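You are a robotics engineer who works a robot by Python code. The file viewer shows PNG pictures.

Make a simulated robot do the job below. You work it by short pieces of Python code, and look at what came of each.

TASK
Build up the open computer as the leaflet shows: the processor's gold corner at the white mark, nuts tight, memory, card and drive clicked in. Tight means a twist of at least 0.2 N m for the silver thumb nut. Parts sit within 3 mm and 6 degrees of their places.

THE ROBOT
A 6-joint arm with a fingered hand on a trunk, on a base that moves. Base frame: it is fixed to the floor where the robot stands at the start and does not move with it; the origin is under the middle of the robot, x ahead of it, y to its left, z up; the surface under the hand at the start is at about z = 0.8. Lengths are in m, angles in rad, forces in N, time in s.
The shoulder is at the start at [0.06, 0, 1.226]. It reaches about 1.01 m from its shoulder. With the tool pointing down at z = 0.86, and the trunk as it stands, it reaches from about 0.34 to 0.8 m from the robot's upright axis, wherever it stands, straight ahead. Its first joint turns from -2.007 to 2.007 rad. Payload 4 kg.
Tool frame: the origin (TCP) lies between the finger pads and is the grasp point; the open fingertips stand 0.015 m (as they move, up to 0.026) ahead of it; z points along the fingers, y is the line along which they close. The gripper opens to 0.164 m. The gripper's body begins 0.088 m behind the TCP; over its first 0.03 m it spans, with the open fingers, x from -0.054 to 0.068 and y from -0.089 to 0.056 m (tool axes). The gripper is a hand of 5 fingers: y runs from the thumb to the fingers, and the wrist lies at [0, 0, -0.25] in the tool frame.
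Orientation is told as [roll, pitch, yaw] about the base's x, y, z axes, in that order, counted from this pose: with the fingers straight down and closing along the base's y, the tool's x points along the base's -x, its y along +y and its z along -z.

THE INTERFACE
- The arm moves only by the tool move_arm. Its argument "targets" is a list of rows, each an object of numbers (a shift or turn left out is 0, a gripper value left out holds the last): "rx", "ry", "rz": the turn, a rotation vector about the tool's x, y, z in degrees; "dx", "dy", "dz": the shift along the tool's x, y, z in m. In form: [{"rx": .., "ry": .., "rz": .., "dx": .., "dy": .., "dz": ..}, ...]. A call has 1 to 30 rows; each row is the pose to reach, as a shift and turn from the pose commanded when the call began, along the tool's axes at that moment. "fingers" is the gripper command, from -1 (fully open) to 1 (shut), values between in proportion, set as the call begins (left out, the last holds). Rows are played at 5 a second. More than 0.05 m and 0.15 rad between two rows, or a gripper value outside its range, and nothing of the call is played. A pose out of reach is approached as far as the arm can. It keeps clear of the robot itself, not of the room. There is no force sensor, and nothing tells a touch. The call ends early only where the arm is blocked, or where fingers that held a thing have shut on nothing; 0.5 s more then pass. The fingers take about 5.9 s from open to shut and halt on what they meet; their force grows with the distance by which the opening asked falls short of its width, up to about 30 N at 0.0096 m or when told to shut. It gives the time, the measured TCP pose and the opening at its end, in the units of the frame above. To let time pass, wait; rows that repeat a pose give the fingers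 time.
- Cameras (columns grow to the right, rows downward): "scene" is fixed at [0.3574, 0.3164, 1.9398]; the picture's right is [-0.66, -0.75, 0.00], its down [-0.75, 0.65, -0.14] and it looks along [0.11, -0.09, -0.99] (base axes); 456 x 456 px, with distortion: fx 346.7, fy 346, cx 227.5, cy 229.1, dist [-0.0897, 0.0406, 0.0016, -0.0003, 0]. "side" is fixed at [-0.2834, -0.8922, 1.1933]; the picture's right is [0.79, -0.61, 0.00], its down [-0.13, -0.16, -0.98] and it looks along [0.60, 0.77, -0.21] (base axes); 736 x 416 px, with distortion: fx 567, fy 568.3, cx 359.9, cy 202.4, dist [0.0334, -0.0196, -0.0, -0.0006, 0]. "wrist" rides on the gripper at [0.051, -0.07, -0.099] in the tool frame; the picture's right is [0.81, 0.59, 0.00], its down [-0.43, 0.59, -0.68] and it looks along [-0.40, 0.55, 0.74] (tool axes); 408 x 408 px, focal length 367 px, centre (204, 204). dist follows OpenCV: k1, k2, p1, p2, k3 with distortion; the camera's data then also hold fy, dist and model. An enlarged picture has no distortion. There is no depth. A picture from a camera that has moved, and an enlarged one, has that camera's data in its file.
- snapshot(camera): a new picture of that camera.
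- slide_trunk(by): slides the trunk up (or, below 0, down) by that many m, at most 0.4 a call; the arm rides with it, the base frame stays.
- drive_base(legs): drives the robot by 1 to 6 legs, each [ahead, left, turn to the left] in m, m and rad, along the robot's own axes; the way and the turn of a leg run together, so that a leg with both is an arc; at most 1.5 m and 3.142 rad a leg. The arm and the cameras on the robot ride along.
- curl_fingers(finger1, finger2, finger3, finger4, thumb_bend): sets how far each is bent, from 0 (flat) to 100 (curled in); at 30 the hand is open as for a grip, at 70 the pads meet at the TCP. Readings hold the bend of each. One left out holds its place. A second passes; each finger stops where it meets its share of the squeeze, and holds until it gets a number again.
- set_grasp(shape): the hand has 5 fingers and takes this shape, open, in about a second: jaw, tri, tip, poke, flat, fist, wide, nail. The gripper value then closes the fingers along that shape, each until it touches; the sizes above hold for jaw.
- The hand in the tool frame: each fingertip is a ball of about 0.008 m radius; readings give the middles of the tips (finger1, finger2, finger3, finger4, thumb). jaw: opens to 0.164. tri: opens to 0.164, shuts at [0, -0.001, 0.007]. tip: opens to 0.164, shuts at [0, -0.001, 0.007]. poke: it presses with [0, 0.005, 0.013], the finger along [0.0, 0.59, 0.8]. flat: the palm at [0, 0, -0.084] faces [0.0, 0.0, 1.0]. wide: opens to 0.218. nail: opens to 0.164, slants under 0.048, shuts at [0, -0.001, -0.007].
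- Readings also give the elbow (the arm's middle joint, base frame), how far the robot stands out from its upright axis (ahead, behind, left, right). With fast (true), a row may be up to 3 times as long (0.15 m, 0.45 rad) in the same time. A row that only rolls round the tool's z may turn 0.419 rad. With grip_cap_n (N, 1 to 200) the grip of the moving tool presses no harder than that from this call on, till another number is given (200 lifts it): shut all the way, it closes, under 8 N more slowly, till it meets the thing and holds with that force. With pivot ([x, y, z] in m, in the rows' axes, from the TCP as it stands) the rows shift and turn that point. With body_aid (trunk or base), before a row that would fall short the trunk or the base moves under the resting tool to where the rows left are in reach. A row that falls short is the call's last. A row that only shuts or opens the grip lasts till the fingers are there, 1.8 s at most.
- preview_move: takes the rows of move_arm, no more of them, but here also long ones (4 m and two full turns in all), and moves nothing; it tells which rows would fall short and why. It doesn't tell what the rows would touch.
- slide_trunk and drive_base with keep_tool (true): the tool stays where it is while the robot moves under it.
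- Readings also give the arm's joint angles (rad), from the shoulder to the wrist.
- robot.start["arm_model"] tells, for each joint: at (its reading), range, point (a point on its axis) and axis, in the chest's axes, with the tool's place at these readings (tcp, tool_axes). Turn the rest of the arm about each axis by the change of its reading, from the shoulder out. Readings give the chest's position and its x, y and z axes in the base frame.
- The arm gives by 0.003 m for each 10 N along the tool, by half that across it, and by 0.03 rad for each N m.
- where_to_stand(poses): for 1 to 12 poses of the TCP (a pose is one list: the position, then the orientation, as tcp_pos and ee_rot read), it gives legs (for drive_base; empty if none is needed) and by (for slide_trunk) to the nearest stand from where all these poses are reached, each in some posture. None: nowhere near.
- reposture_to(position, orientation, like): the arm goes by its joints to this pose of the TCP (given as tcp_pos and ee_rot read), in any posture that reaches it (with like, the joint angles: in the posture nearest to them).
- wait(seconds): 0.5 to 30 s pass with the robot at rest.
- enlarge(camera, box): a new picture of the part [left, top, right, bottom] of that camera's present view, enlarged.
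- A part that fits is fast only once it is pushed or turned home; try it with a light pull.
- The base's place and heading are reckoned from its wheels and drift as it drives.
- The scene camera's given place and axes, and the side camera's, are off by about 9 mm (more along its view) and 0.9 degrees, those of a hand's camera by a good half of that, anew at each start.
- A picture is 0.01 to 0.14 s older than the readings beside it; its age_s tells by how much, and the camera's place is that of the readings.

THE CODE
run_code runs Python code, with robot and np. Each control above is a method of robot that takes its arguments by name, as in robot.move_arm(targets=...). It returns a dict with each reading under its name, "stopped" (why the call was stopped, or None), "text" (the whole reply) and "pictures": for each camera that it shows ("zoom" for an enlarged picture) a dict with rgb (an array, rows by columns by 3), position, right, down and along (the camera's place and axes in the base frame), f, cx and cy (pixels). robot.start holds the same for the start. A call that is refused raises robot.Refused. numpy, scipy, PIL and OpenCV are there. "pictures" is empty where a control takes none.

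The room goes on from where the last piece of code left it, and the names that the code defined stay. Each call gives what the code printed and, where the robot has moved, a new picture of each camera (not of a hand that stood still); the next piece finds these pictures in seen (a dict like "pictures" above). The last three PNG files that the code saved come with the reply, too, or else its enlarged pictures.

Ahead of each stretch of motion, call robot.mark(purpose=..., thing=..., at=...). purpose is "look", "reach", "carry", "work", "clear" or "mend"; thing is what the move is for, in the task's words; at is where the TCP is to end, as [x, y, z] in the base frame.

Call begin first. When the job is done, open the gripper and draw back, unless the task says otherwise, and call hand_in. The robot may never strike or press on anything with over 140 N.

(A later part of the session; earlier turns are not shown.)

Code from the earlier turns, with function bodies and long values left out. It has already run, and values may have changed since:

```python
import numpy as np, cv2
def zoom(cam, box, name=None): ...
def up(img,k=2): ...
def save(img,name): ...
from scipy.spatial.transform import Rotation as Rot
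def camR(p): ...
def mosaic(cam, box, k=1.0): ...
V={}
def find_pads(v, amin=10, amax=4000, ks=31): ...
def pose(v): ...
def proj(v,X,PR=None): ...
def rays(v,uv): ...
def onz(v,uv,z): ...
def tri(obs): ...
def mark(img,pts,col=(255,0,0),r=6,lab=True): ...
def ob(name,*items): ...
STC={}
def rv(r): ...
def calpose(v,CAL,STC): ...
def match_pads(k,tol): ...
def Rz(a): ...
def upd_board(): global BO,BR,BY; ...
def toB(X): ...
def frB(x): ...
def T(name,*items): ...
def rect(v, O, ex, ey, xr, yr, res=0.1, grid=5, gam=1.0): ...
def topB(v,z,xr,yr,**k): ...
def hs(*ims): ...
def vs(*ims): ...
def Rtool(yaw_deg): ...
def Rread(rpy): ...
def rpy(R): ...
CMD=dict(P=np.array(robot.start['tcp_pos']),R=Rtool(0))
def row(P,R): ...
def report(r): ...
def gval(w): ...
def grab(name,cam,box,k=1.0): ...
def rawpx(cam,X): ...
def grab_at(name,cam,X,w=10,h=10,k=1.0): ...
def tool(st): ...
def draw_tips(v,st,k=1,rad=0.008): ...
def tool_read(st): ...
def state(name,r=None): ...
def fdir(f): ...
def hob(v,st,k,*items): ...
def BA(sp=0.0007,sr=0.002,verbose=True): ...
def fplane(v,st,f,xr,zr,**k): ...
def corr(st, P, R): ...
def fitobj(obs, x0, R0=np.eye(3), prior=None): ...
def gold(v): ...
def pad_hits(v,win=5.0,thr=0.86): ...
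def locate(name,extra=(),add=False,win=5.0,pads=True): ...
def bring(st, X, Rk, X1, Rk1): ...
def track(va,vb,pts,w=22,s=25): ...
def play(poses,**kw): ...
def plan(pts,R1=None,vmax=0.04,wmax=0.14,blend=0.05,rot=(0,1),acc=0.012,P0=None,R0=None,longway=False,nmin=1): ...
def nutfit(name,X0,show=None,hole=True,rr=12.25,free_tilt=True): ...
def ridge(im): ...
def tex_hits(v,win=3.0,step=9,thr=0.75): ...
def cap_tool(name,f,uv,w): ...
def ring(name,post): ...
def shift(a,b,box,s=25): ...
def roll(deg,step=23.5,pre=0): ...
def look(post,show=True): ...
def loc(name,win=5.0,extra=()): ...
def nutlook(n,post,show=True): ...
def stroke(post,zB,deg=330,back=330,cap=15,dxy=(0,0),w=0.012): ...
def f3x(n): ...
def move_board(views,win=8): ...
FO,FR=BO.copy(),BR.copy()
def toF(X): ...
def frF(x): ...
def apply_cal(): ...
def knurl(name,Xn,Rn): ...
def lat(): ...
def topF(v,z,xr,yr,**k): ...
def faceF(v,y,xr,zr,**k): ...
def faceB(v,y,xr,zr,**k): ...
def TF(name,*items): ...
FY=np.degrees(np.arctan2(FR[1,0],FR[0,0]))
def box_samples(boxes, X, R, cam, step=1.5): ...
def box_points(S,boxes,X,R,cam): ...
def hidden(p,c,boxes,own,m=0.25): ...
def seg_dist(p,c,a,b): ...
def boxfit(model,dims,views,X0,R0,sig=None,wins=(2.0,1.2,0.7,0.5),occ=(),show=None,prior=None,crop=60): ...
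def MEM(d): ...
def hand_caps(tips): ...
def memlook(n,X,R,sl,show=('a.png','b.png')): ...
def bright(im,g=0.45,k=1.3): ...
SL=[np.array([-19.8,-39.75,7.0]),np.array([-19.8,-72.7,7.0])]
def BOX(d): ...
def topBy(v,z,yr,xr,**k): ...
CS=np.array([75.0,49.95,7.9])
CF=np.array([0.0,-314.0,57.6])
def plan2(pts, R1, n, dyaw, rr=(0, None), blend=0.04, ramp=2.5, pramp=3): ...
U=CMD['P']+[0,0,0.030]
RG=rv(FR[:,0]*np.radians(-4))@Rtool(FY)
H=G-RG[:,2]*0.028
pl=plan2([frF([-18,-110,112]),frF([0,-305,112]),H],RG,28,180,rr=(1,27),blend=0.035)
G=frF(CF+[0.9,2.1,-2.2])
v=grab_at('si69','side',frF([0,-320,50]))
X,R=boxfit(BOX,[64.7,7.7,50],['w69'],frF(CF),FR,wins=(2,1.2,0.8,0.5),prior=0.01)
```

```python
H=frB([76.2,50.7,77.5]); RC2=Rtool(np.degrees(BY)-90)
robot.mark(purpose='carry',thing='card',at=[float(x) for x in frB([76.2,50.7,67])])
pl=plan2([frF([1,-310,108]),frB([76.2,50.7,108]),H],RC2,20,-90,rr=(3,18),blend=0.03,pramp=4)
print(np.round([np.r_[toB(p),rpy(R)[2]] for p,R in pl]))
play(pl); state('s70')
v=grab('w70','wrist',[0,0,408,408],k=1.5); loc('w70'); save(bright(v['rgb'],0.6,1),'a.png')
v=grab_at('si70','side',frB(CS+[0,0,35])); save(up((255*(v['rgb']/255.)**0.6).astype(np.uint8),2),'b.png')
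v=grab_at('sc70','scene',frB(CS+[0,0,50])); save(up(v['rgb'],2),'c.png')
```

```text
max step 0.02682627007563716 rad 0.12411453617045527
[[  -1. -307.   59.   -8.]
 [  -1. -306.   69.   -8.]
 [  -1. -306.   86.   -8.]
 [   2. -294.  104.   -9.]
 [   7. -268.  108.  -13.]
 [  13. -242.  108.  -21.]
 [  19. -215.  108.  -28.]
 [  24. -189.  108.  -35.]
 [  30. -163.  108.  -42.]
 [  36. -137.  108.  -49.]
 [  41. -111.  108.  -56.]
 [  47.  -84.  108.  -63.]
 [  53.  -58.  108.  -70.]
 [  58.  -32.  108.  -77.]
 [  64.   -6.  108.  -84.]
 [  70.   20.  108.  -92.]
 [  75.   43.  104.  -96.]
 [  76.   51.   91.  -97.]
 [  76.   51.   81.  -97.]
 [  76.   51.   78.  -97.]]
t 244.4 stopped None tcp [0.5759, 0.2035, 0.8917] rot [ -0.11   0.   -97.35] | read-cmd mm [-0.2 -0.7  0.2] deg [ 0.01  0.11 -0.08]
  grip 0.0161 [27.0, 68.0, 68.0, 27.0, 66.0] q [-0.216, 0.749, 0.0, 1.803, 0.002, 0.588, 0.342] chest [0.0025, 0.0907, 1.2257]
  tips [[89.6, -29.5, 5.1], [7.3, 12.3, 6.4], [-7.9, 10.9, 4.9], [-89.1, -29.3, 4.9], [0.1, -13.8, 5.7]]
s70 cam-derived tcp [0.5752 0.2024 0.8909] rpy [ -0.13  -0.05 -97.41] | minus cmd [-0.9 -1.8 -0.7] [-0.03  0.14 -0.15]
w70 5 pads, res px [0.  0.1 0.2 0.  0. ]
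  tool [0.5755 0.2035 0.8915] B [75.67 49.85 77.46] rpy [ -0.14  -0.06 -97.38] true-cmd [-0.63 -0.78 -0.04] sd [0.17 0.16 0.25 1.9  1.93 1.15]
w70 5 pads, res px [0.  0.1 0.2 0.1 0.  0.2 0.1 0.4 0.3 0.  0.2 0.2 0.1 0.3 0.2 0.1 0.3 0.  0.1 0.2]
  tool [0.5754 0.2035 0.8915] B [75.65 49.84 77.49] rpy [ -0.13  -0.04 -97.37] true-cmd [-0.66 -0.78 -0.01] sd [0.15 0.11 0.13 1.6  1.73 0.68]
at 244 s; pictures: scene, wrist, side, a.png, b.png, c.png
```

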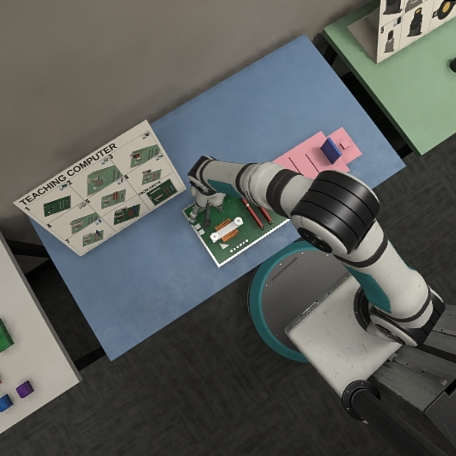

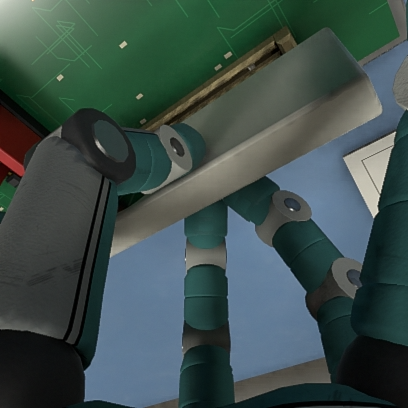

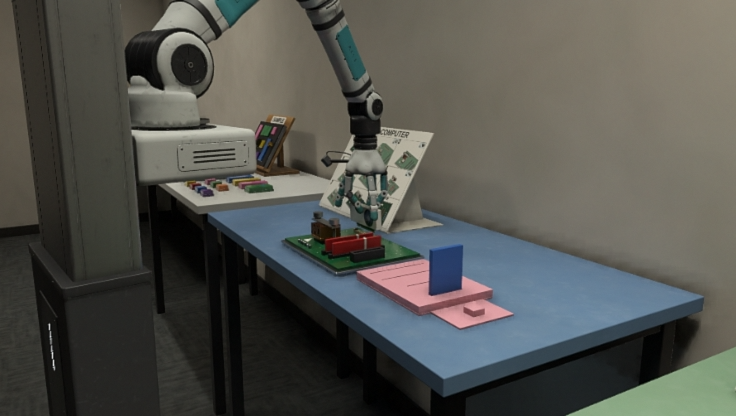

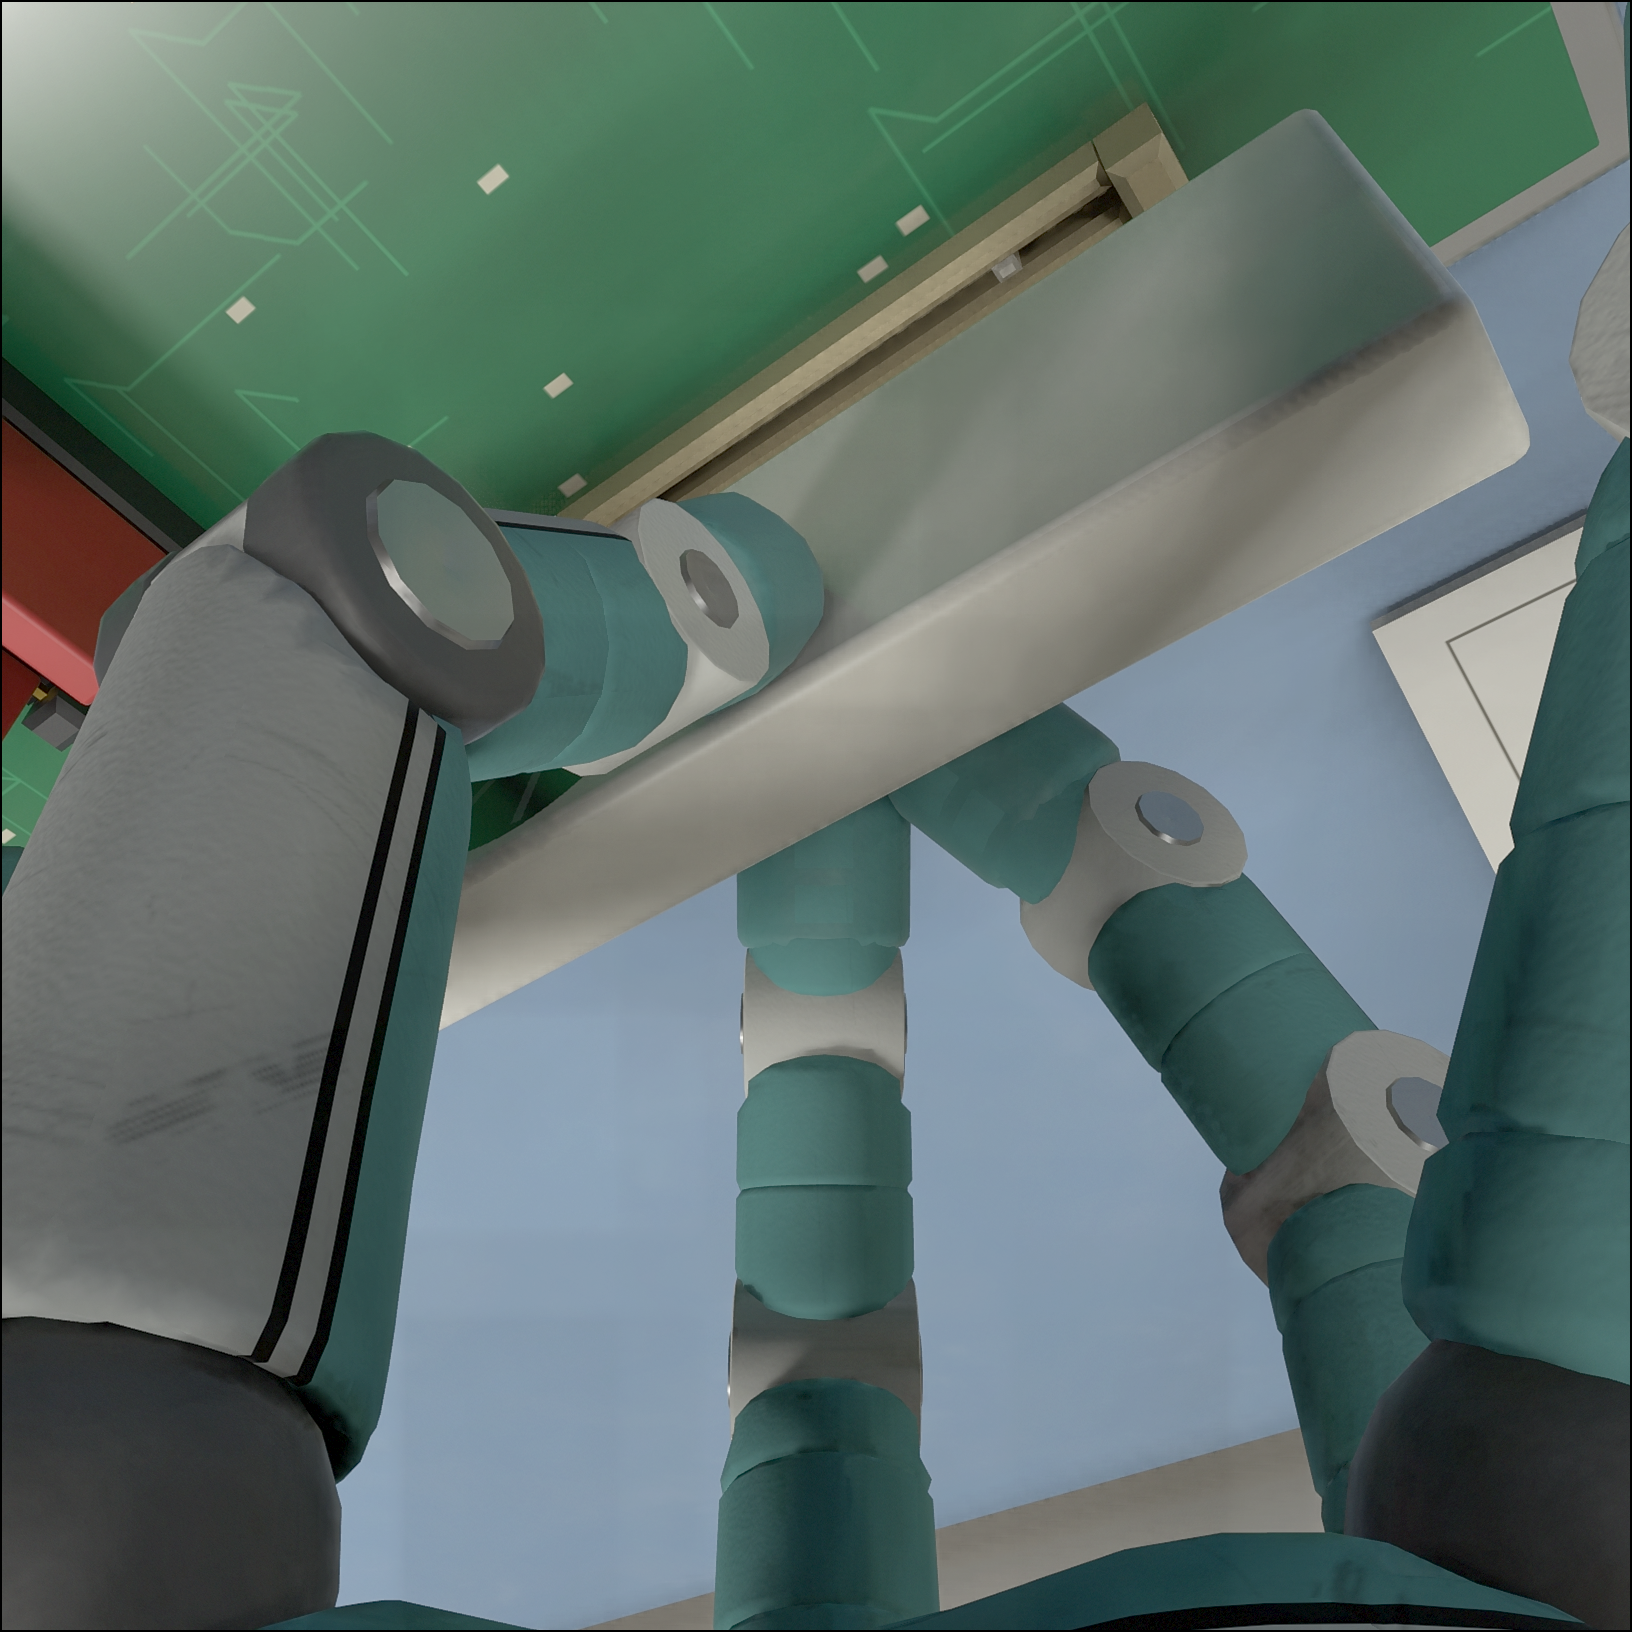

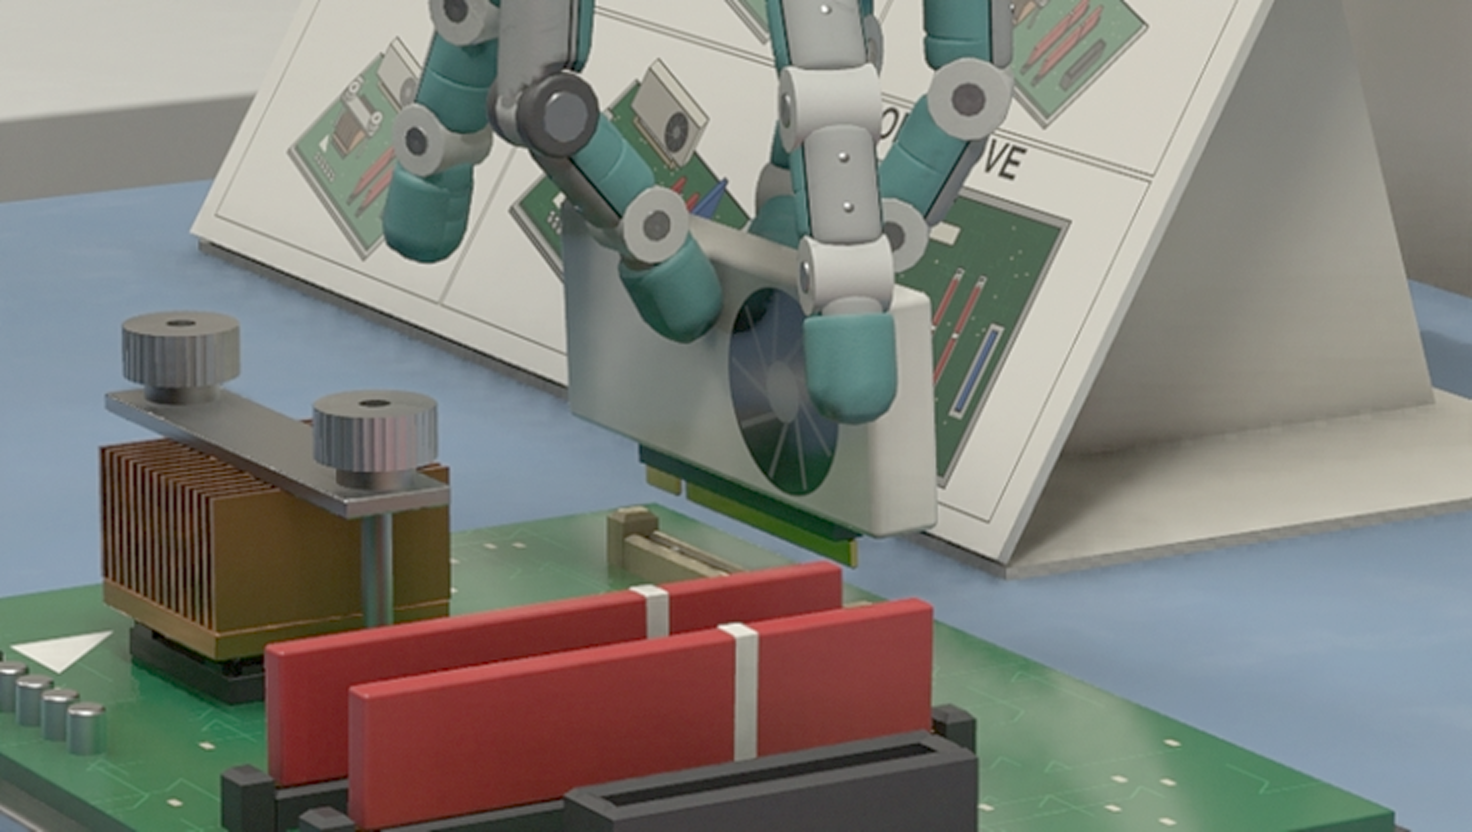

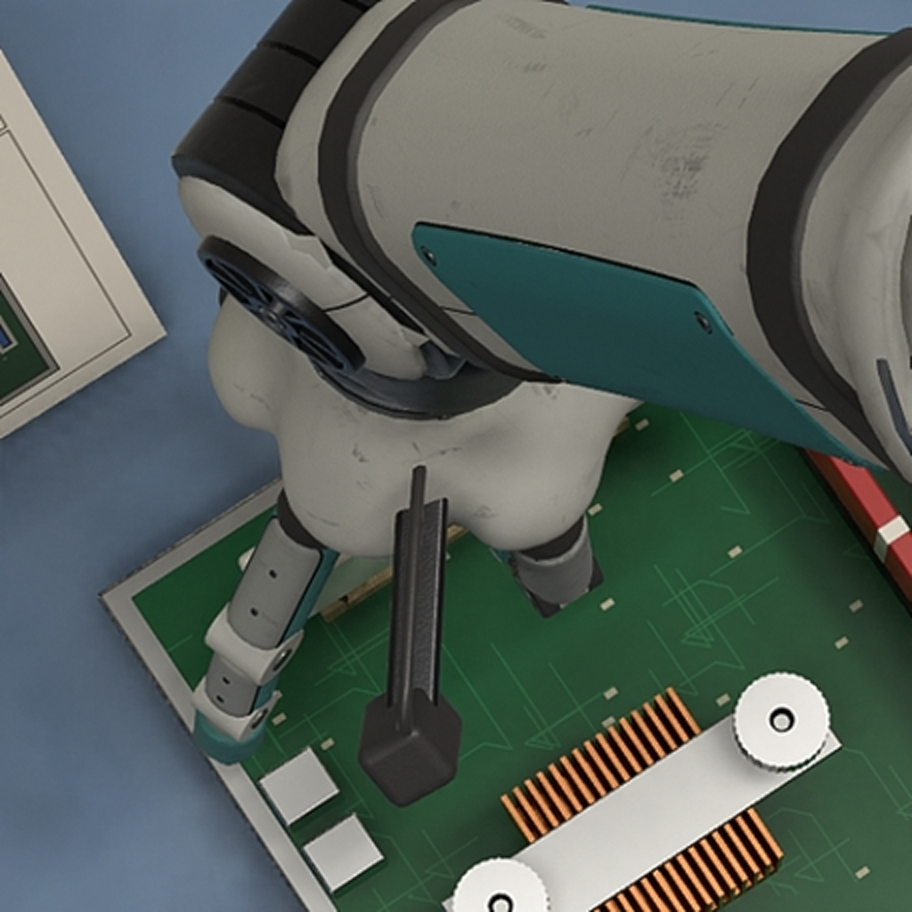

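```python
RK=BR@Rz(-np.pi/2)
def CARD(d): return [([-d[0],-d[1],d[2]],[d[0],d[1],d[3]],1.8),([-d[4],-d[5],d[6]],[d[4],d[5],d[2]+0.5],0),([-d[7],-0.8,0],[d[8],0.8,d[6]],0),([d[9],-0.8,0],[d[7],0.8,d[6]],0)]
OCC2=[([-82.5,s[1]-3.6,0],[42.9,s[1]+3.6,34.9],0) for s in SL]+[([70.4,0,0],[79.6,100,7.5],0),([70.4,-0.5,0],[79.6,6.6,12],0),([70.4,93.3,0],[79.6,100.4,12],0)]
t,Rt=tool('s70')
X,R,CD=boxfit(CARD,[64.7,7.7,11.2,61,41.2,3.5,6,43.2,-30.4,-25.5],['w70','si70'],frB([74.8,49.3,19.3]),RK,sig=[.2,.2,1,1,1,1,.5,.3,1,1],wins=(2,1.2,0.8,0.5,0.4),occ=OCC2,show=['a.png','b.png'])
def crep(X,R): print('  rot in slot frame',np.round(np.degrees(Rot.from_matrix(RK.T@R).as_rotvec()),2),'ends +y,-y',np.round(toB(X+R@[-0.0432,0,0])-[CS[0],CS[1]+43.2,0],2),np.round(toB(X+R@[0.0432,0,0])-[CS[0],CS[1]-43.2,0],2))
crep(X,R)
save(topBy(V['w70'],7.9,(30,110),(62,88),res=0.06,grid=5,gam=0.7),'c.png')
```

```text
B [74.73 48.4  20.09] rot in B deg [  2.45  -0.11 -90.29] sd [0.12 0.1  0.06] [0.05 0.16 0.06] [('w70', 134, 0.99), ('si70', 286, 0.94)]
  in tool [-1.4  -0.78 57.4 ] [  2.58  -0.07 179.81]
  dims [ 64.7    9.2   12.31  60.75  40.96   2.3    4.93  42.23 -28.51 -23.32] [0.1  0.07 0.09 0.07 0.32 0.19 0.11 0.22 0.28 0.25]
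  rot in slot frame [ 2.45 -0.12 -0.29] ends +y,-y [-0.05 -1.55 20.01] [-0.49 -1.55 20.17]
at 244 s; pictures: a.png, b.png, c.png
```

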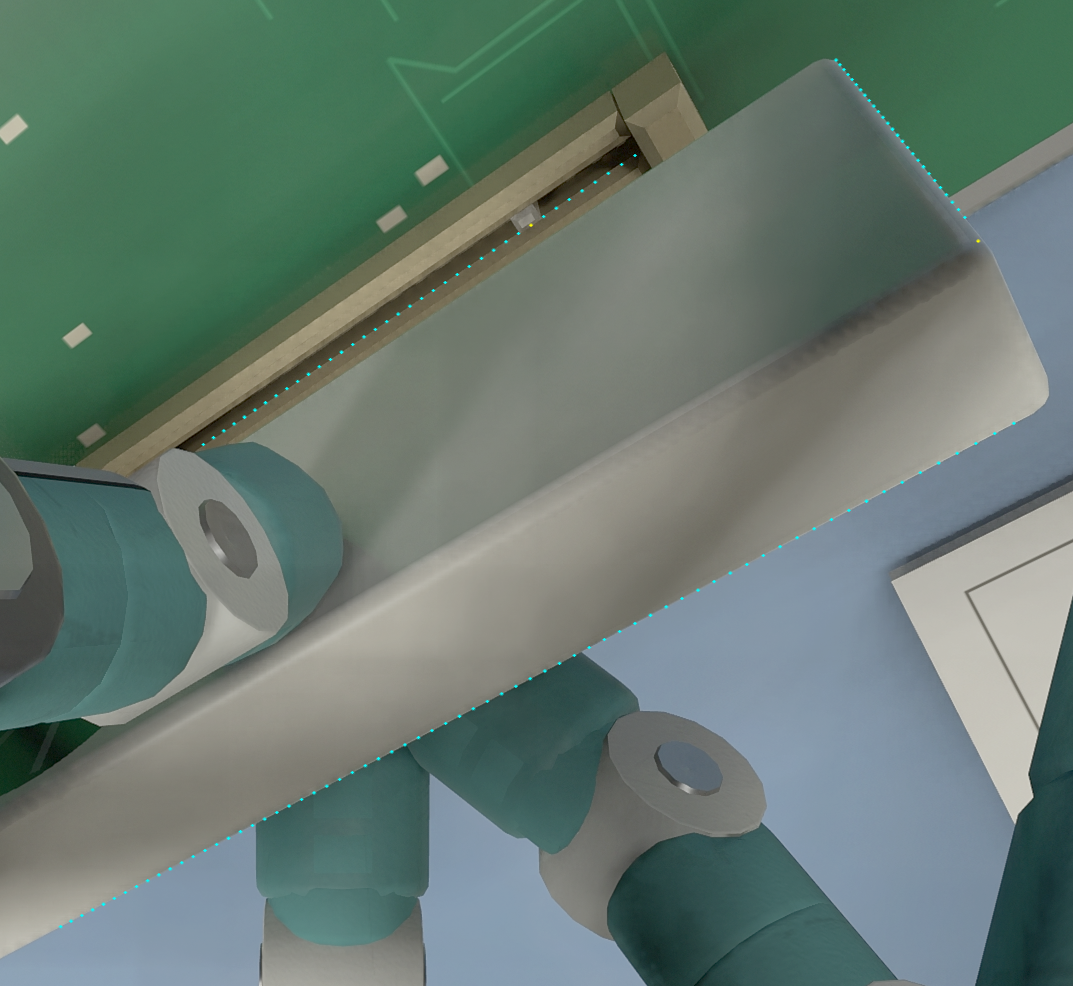

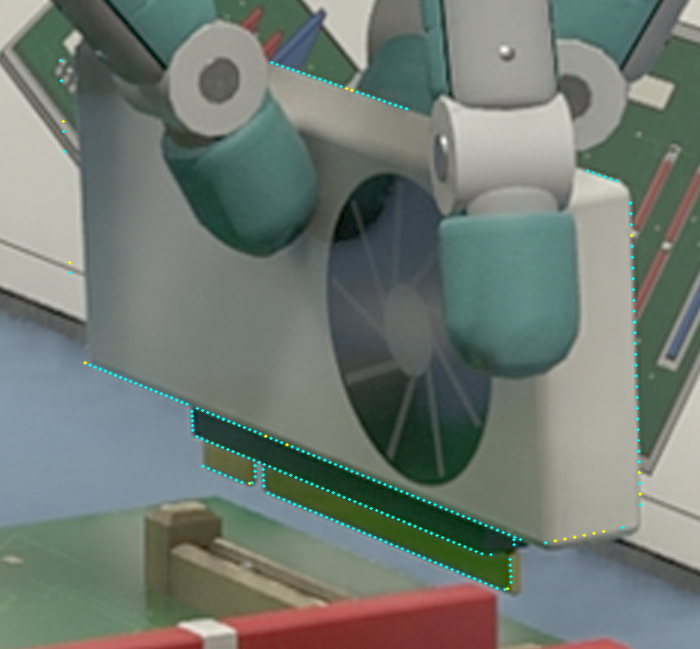

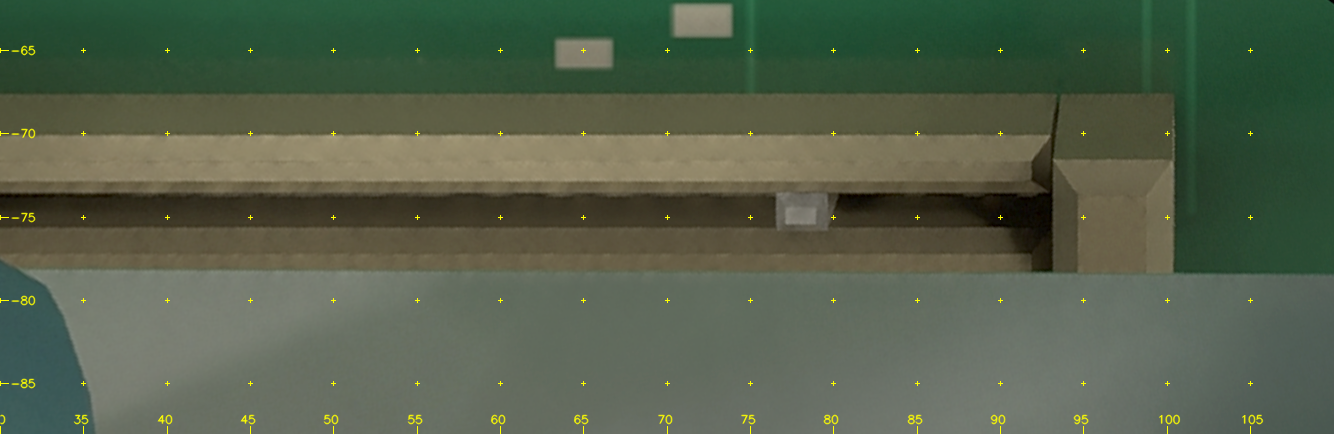

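```python
X,R,CD=boxfit(CARD,[64.7,7.7,11.7,61,41.2,3.5,6,43.1,-30.4,-25.5],['w70','si70'],frB([76.3,48.7,20.0]),RK@rv(np.radians([2.5,0,-0.3])),sig=[.1,.05,1,1,1,1,.5,.3,1,1],wins=(0.8,0.6,0.5,0.4),occ=OCC2,show=['a.png','b.png']); crep(X,R)
v=V['si70']; u=proj(v,frB(CS+[0,0,12]))[0].astype(int); save(up(bright(v['rgb'][u[1]-50:u[1]+45,u[0]-90:u[0]+110],0.6,1.1),7),'c.png')
```

```text
B [76.2  48.78 19.35] rot in B deg [  2.51  -0.08 -90.26] sd [0.08 0.08 0.05] [0.04 0.1  0.04] [('w70', 154, 0.97), ('si70', 303, 0.98)]
  in tool [-1.02  0.69 58.13] [  2.64  -0.04 179.84]
  dims [ 64.9    7.85  11.62  61.52  40.85   3.52   5.62  42.75 -30.58 -25.44] [0.08 0.05 0.07 0.07 0.19 0.11 0.07 0.15 0.27 0.22]
  rot in slot frame [ 2.51 -0.09 -0.26] ends +y,-y [ 1.4  -1.17 19.29] [ 1.   -1.17 19.42]
at 244 s; pictures: a.png, b.png, c.png
```

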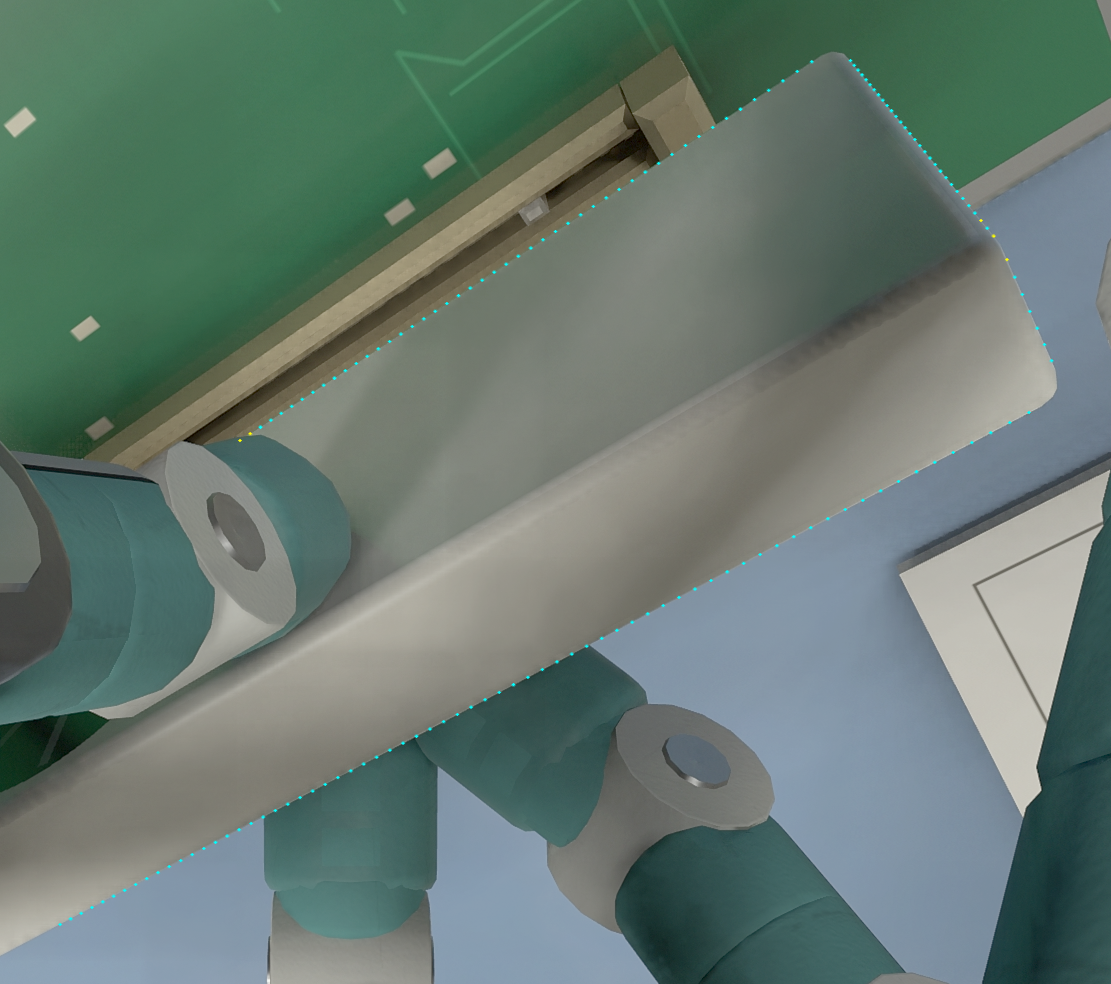

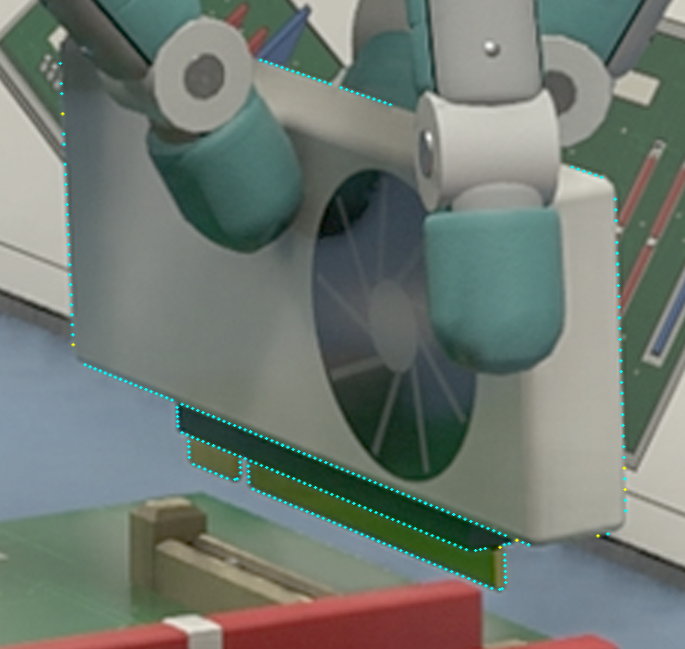

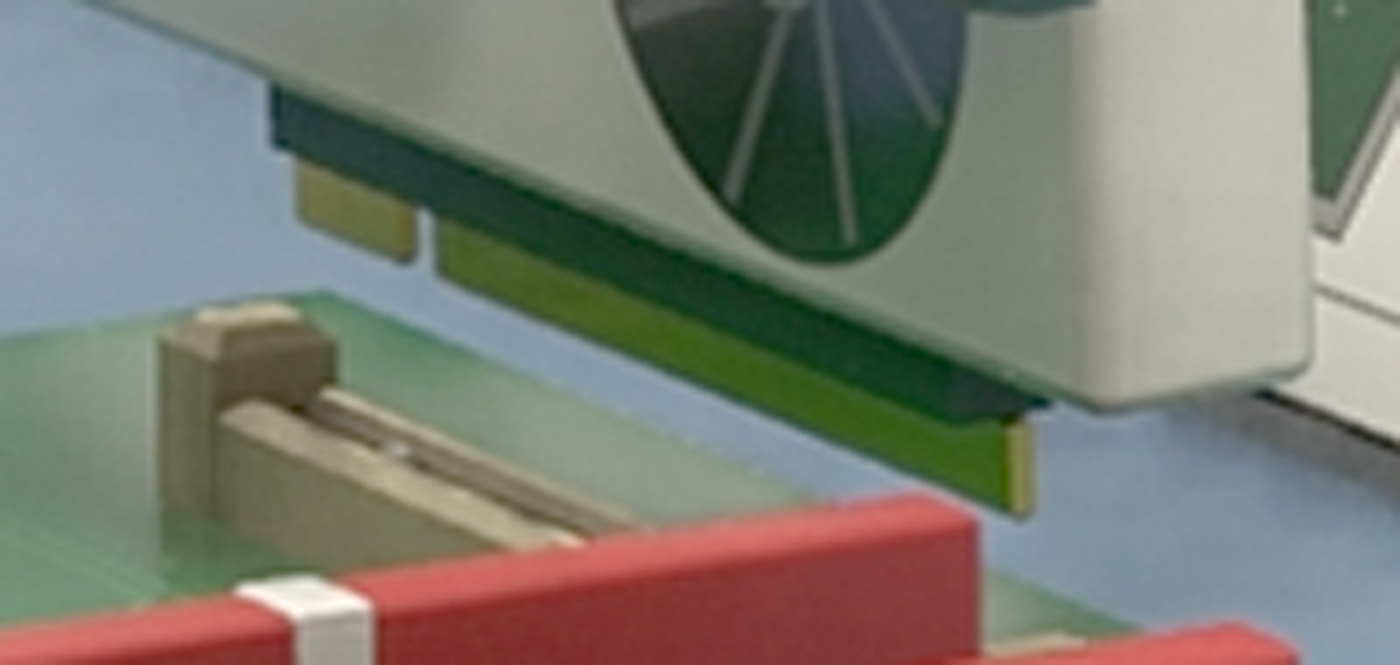

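```python
def cardlook(n,X,R,st0,show=('a.png','b.png'),wins=(0.7,0.5,0.4),init=None):
    v=grab('w'+n,'wrist',[0,0,408,408],k=1.5); loc('w'+n); v=grab_at('si'+n,'side',frB(CS+[0,0,35]))
    t0,R0=tool(st0); t1,R1=tool('s'+n); D=R1@R0.T; a=(t1+D@(X-t0),D@R) if init is None else init
    X,R=boxfit(CARD,CD,['w'+n,'si'+n],a[0],a[1],wins=wins,occ=OCC2,show=show); crep(X,R)
    u=proj(v,frB(CS+[0,0,12]))[0].astype(int); save(up(bright(v['rgb'][u[1]-50:u[1]+45,u[0]-90:u[0]+110],0.6,1.1),7),'c.png'); return X,R
Pn,Rn=bring('s70',X,R,frB([CS[0],CS[1],11.6]),RK); print(np.round(toB(Pn),2),rpy(Rn))
play(plan([Pn+[0,0,0.002],Pn],Rn,vmax=0.003,acc=0.002,rot=(0,0.75),blend=0.002)); state('s71')
X,R=cardlook('71',X,R,'s70')
```

```text
[77.54 51.79 69.72] [ -2.5081   0.0923 -97.0038]
t 245.6 stopped None tcp [0.5764, 0.2054, 0.885] rot [ -2.23   0.   -96.89] | read-cmd mm [-1.2  0.2  1.3] deg [-0.12 -0.26  0.12]
  grip 0.0161 [27.0, 68.0, 68.0, 27.0, 66.0] q [-0.211, 0.785, 0.0, 1.759, 0.024, 0.634, 0.311] chest [0.0026, 0.0908, 1.2257]
  tips [[89.6, -29.5, 5.1], [7.3, 12.3, 6.4], [-7.9, 10.9, 4.9], [-89.1, -29.3, 4.9], [0.1, -13.8, 5.7]]
s71 cam-derived tcp [0.5768 0.204  0.8832] rpy [ -2.39   0.04 -96.92] | minus cmd [-0.8 -1.2 -0.5] [-0.06 -0.11  0.09]
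w71 5 pads, res px [0.1 0.1 0.1 0.1 0.1]
  tool [0.5768 0.2048 0.8838] B [76.85 51.31 69.77] rpy [ -2.4    0.02 -96.87] true-cmd [-0.74 -0.39  0.06] sd [0.16 0.14 0.24 1.91 1.93 1.14]
w71 5 pads, res px [0.1 0.1 0.2 0.2 0.1 0.3 0.1 0.4 0.3 0.  0.2 0.2 0.1 0.4 0.2 0.4 0.1 0.1 0.1]
  tool [0.5768 0.2048 0.8838] B [76.84 51.32 69.81] rpy [ -2.4    0.03 -96.87] true-cmd [-0.75 -0.38  0.1 ] sd [0.14 0.1  0.14 1.62 1.79 0.68]
B [75.13 50.31 11.78] rot in B deg [  0.3   -0.01 -89.73] sd [0.03 0.03 0.02] [0.03 0.04 0.03] [('w71', 152, 1.0), ('si71', 270, 0.96)]
  in tool [-1.03  0.71 58.05] [  2.7   -0.04 179.87]
  rot in slot frame [ 0.3  -0.01  0.27] ends +y,-y [-0.07  0.36 11.77] [ 0.33  0.36 11.79]
at 246 s; pictures: scene, wrist, side, a.png, b.png, c.png
```

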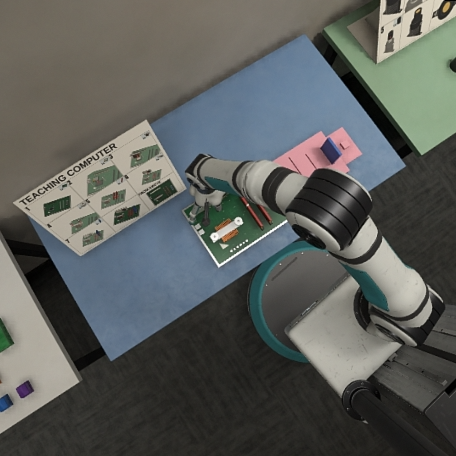

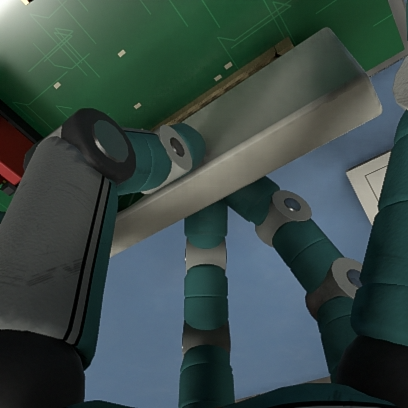

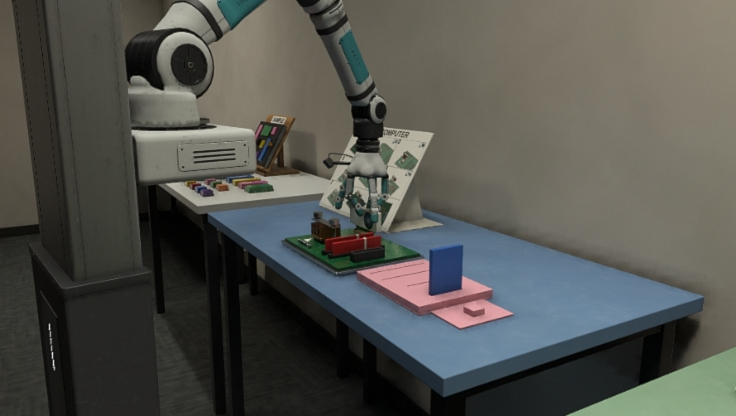

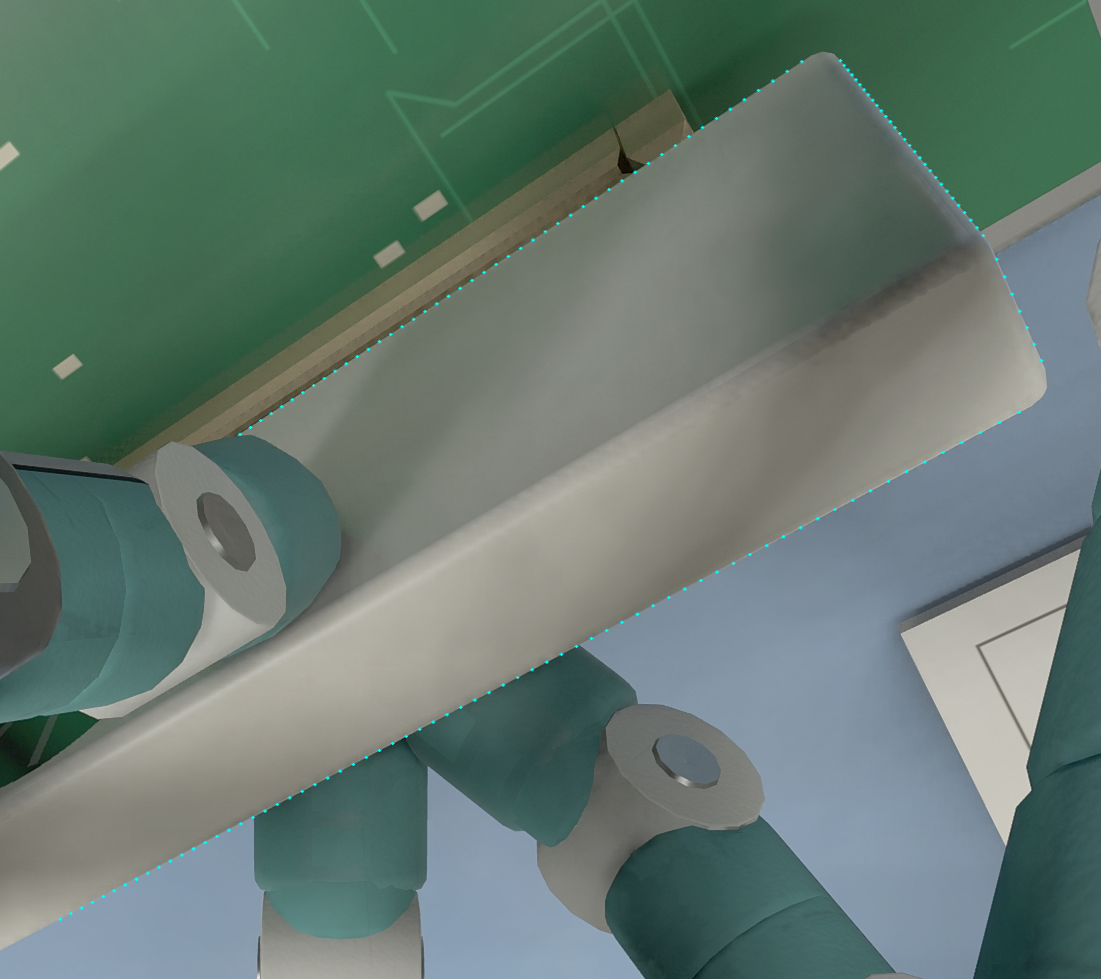

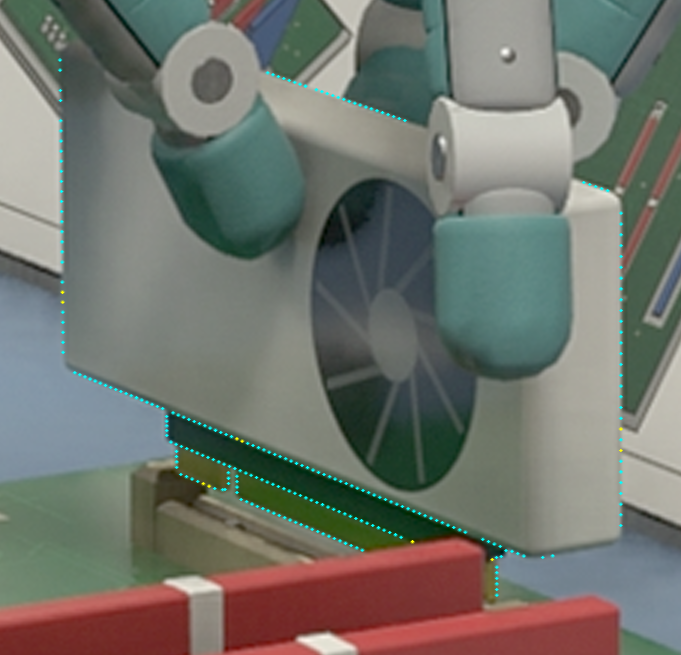

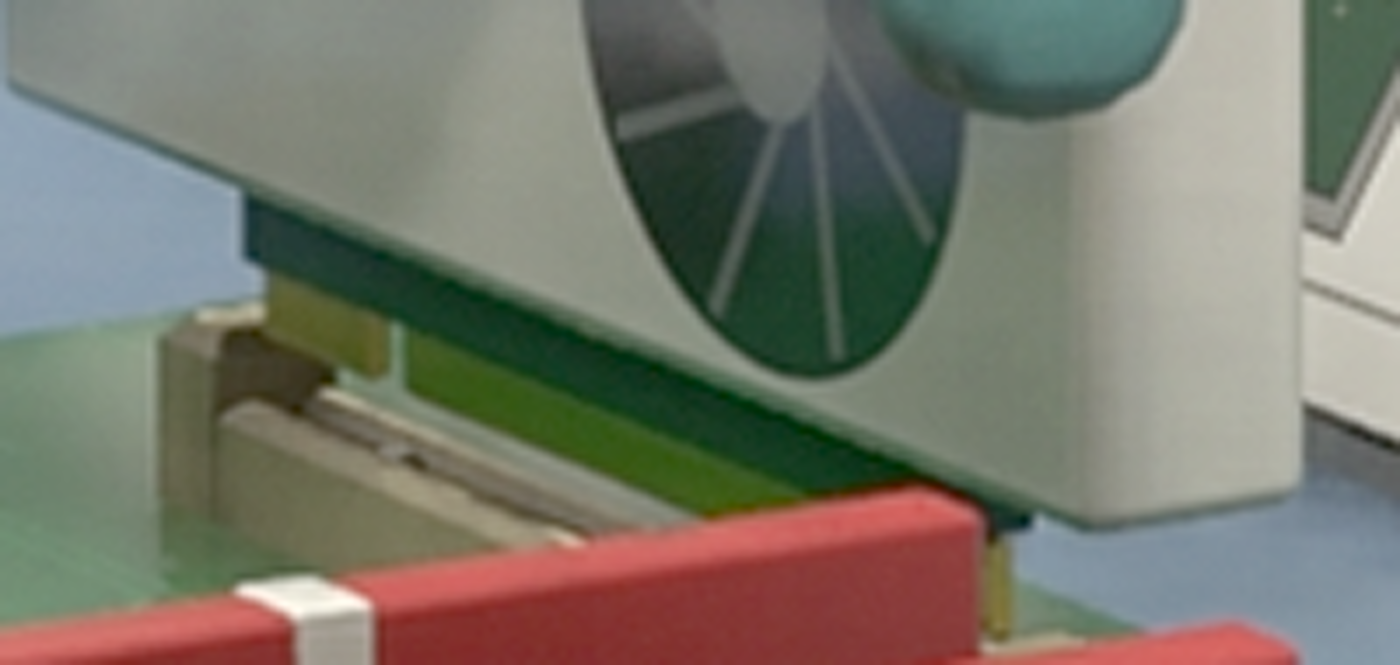

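```python
P1=CMD['P']+BR@np.array([-0.15,-0.4,-0.8])*1e-3; Pn=P1+[0,0,-0.0105]
robot.mark(purpose='work',thing='card',at=[float(x) for x in Pn])
play([(P1,CMD['R'])]+plan([Pn],P0=P1,vmax=0.0025,acc=0.0015),fingers=1.0,grip_cap_n=30); state('s72')
t0,_=tool('s71'); Xp,Rp=X,R
v=grab('w72','wrist',[0,0,408,408],k=1.5); loc('w72'); z=toB(tool('s72')[0])[2]-57.0
X,R=cardlook('72',X,R,'s71',init=(frB([CS[0],CS[1],z]),RK),wins=(1.0,0.7,0.5,0.4))
```

```text
t 247.2 stopped None tcp [0.5774, 0.2051, 0.877] rot [ -2.12   0.11 -96.89] | read-cmd mm [0.  0.3 4.6] deg [-0.02 -0.39  0.12]
  grip 0.0163 [27.0, 68.0, 68.0, 27.0, 66.0] q [-0.211, 0.801, 0.0, 1.752, 0.024, 0.621, 0.309] chest [0.0011, 0.0919, 1.2268]
  tips [[89.6, -29.5, 5.1], [7.3, 12.3, 6.4], [-7.9, 10.9, 4.9], [-89.1, -29.3, 4.9], [0.1, -13.8, 5.7]]
s72 cam-derived tcp [0.5776 0.2037 0.8768] rpy [ -2.2    0.06 -96.85] | minus cmd [ 0.2 -1.1  4.4] [-0.07 -0.3   0.16]
w72 5 pads, res px [0.  0.1 0.1 0.1 0.1]
  tool [0.5771 0.2047 0.8774] B [77.13 51.31 63.38] rpy [ -2.2    0.06 -96.87] true-cmd [-0.26 -0.05  4.96] sd [0.15 0.13 0.23 1.88 1.91 1.12]
w72 5 pads, res px [0.  0.1 0.2 0.2 0.1 0.3 0.2 0.4 0.3 0.  0.2 0.2 0.2 0.3 0.2 0.4 0.1 0.1 0.2]
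  tool [0.5771 0.2047 0.8775] B [77.13 51.29 63.42] rpy [ -2.2    0.08 -96.88] true-cmd [-0.27 -0.06  5.01] sd [0.13 0.09 0.13 1.6  1.77 0.68]
w72 5 pads, res px [0.  0.1 0.1 0.1 0.1]
  tool [0.5771 0.2047 0.8774] B [77.13 51.31 63.38] rpy [ -2.2    0.06 -96.87] true-cmd [-0.26 -0.05  4.97] sd [0.15 0.13 0.23 1.88 1.91 1.12]
w72 5 pads, res px [0.  0.1 0.2 0.1 0.1 0.3 0.2 0.4 0.3 0.  0.2 0.2 0.2 0.4 0.2 0.4 0.1 0.1 0.2]
  tool [0.5771 0.2047 0.8775] B [77.12 51.29 63.42] rpy [ -2.19   0.08 -96.88] true-cmd [-0.28 -0.06  5.01] sd [0.13 0.09 0.13 1.6  1.77 0.68]
B [75.07 49.99  6.11] rot in B deg [ -0.27  -0.44 -89.73] sd [0.03 0.03 0.03] [0.03 0.04 0.03] [('w72', 154, 0.98), ('si72', 204, 0.96)]
  in tool [-1.37  0.14 57.35] [  1.93  -0.51 179.87]
  rot in slot frame [-0.26 -0.44  0.27] ends +y,-y [-0.13  0.04  5.78] [0.28 0.04 6.44]
at 247 s; pictures: scene, wrist, side, a.png, b.png, c.png
```

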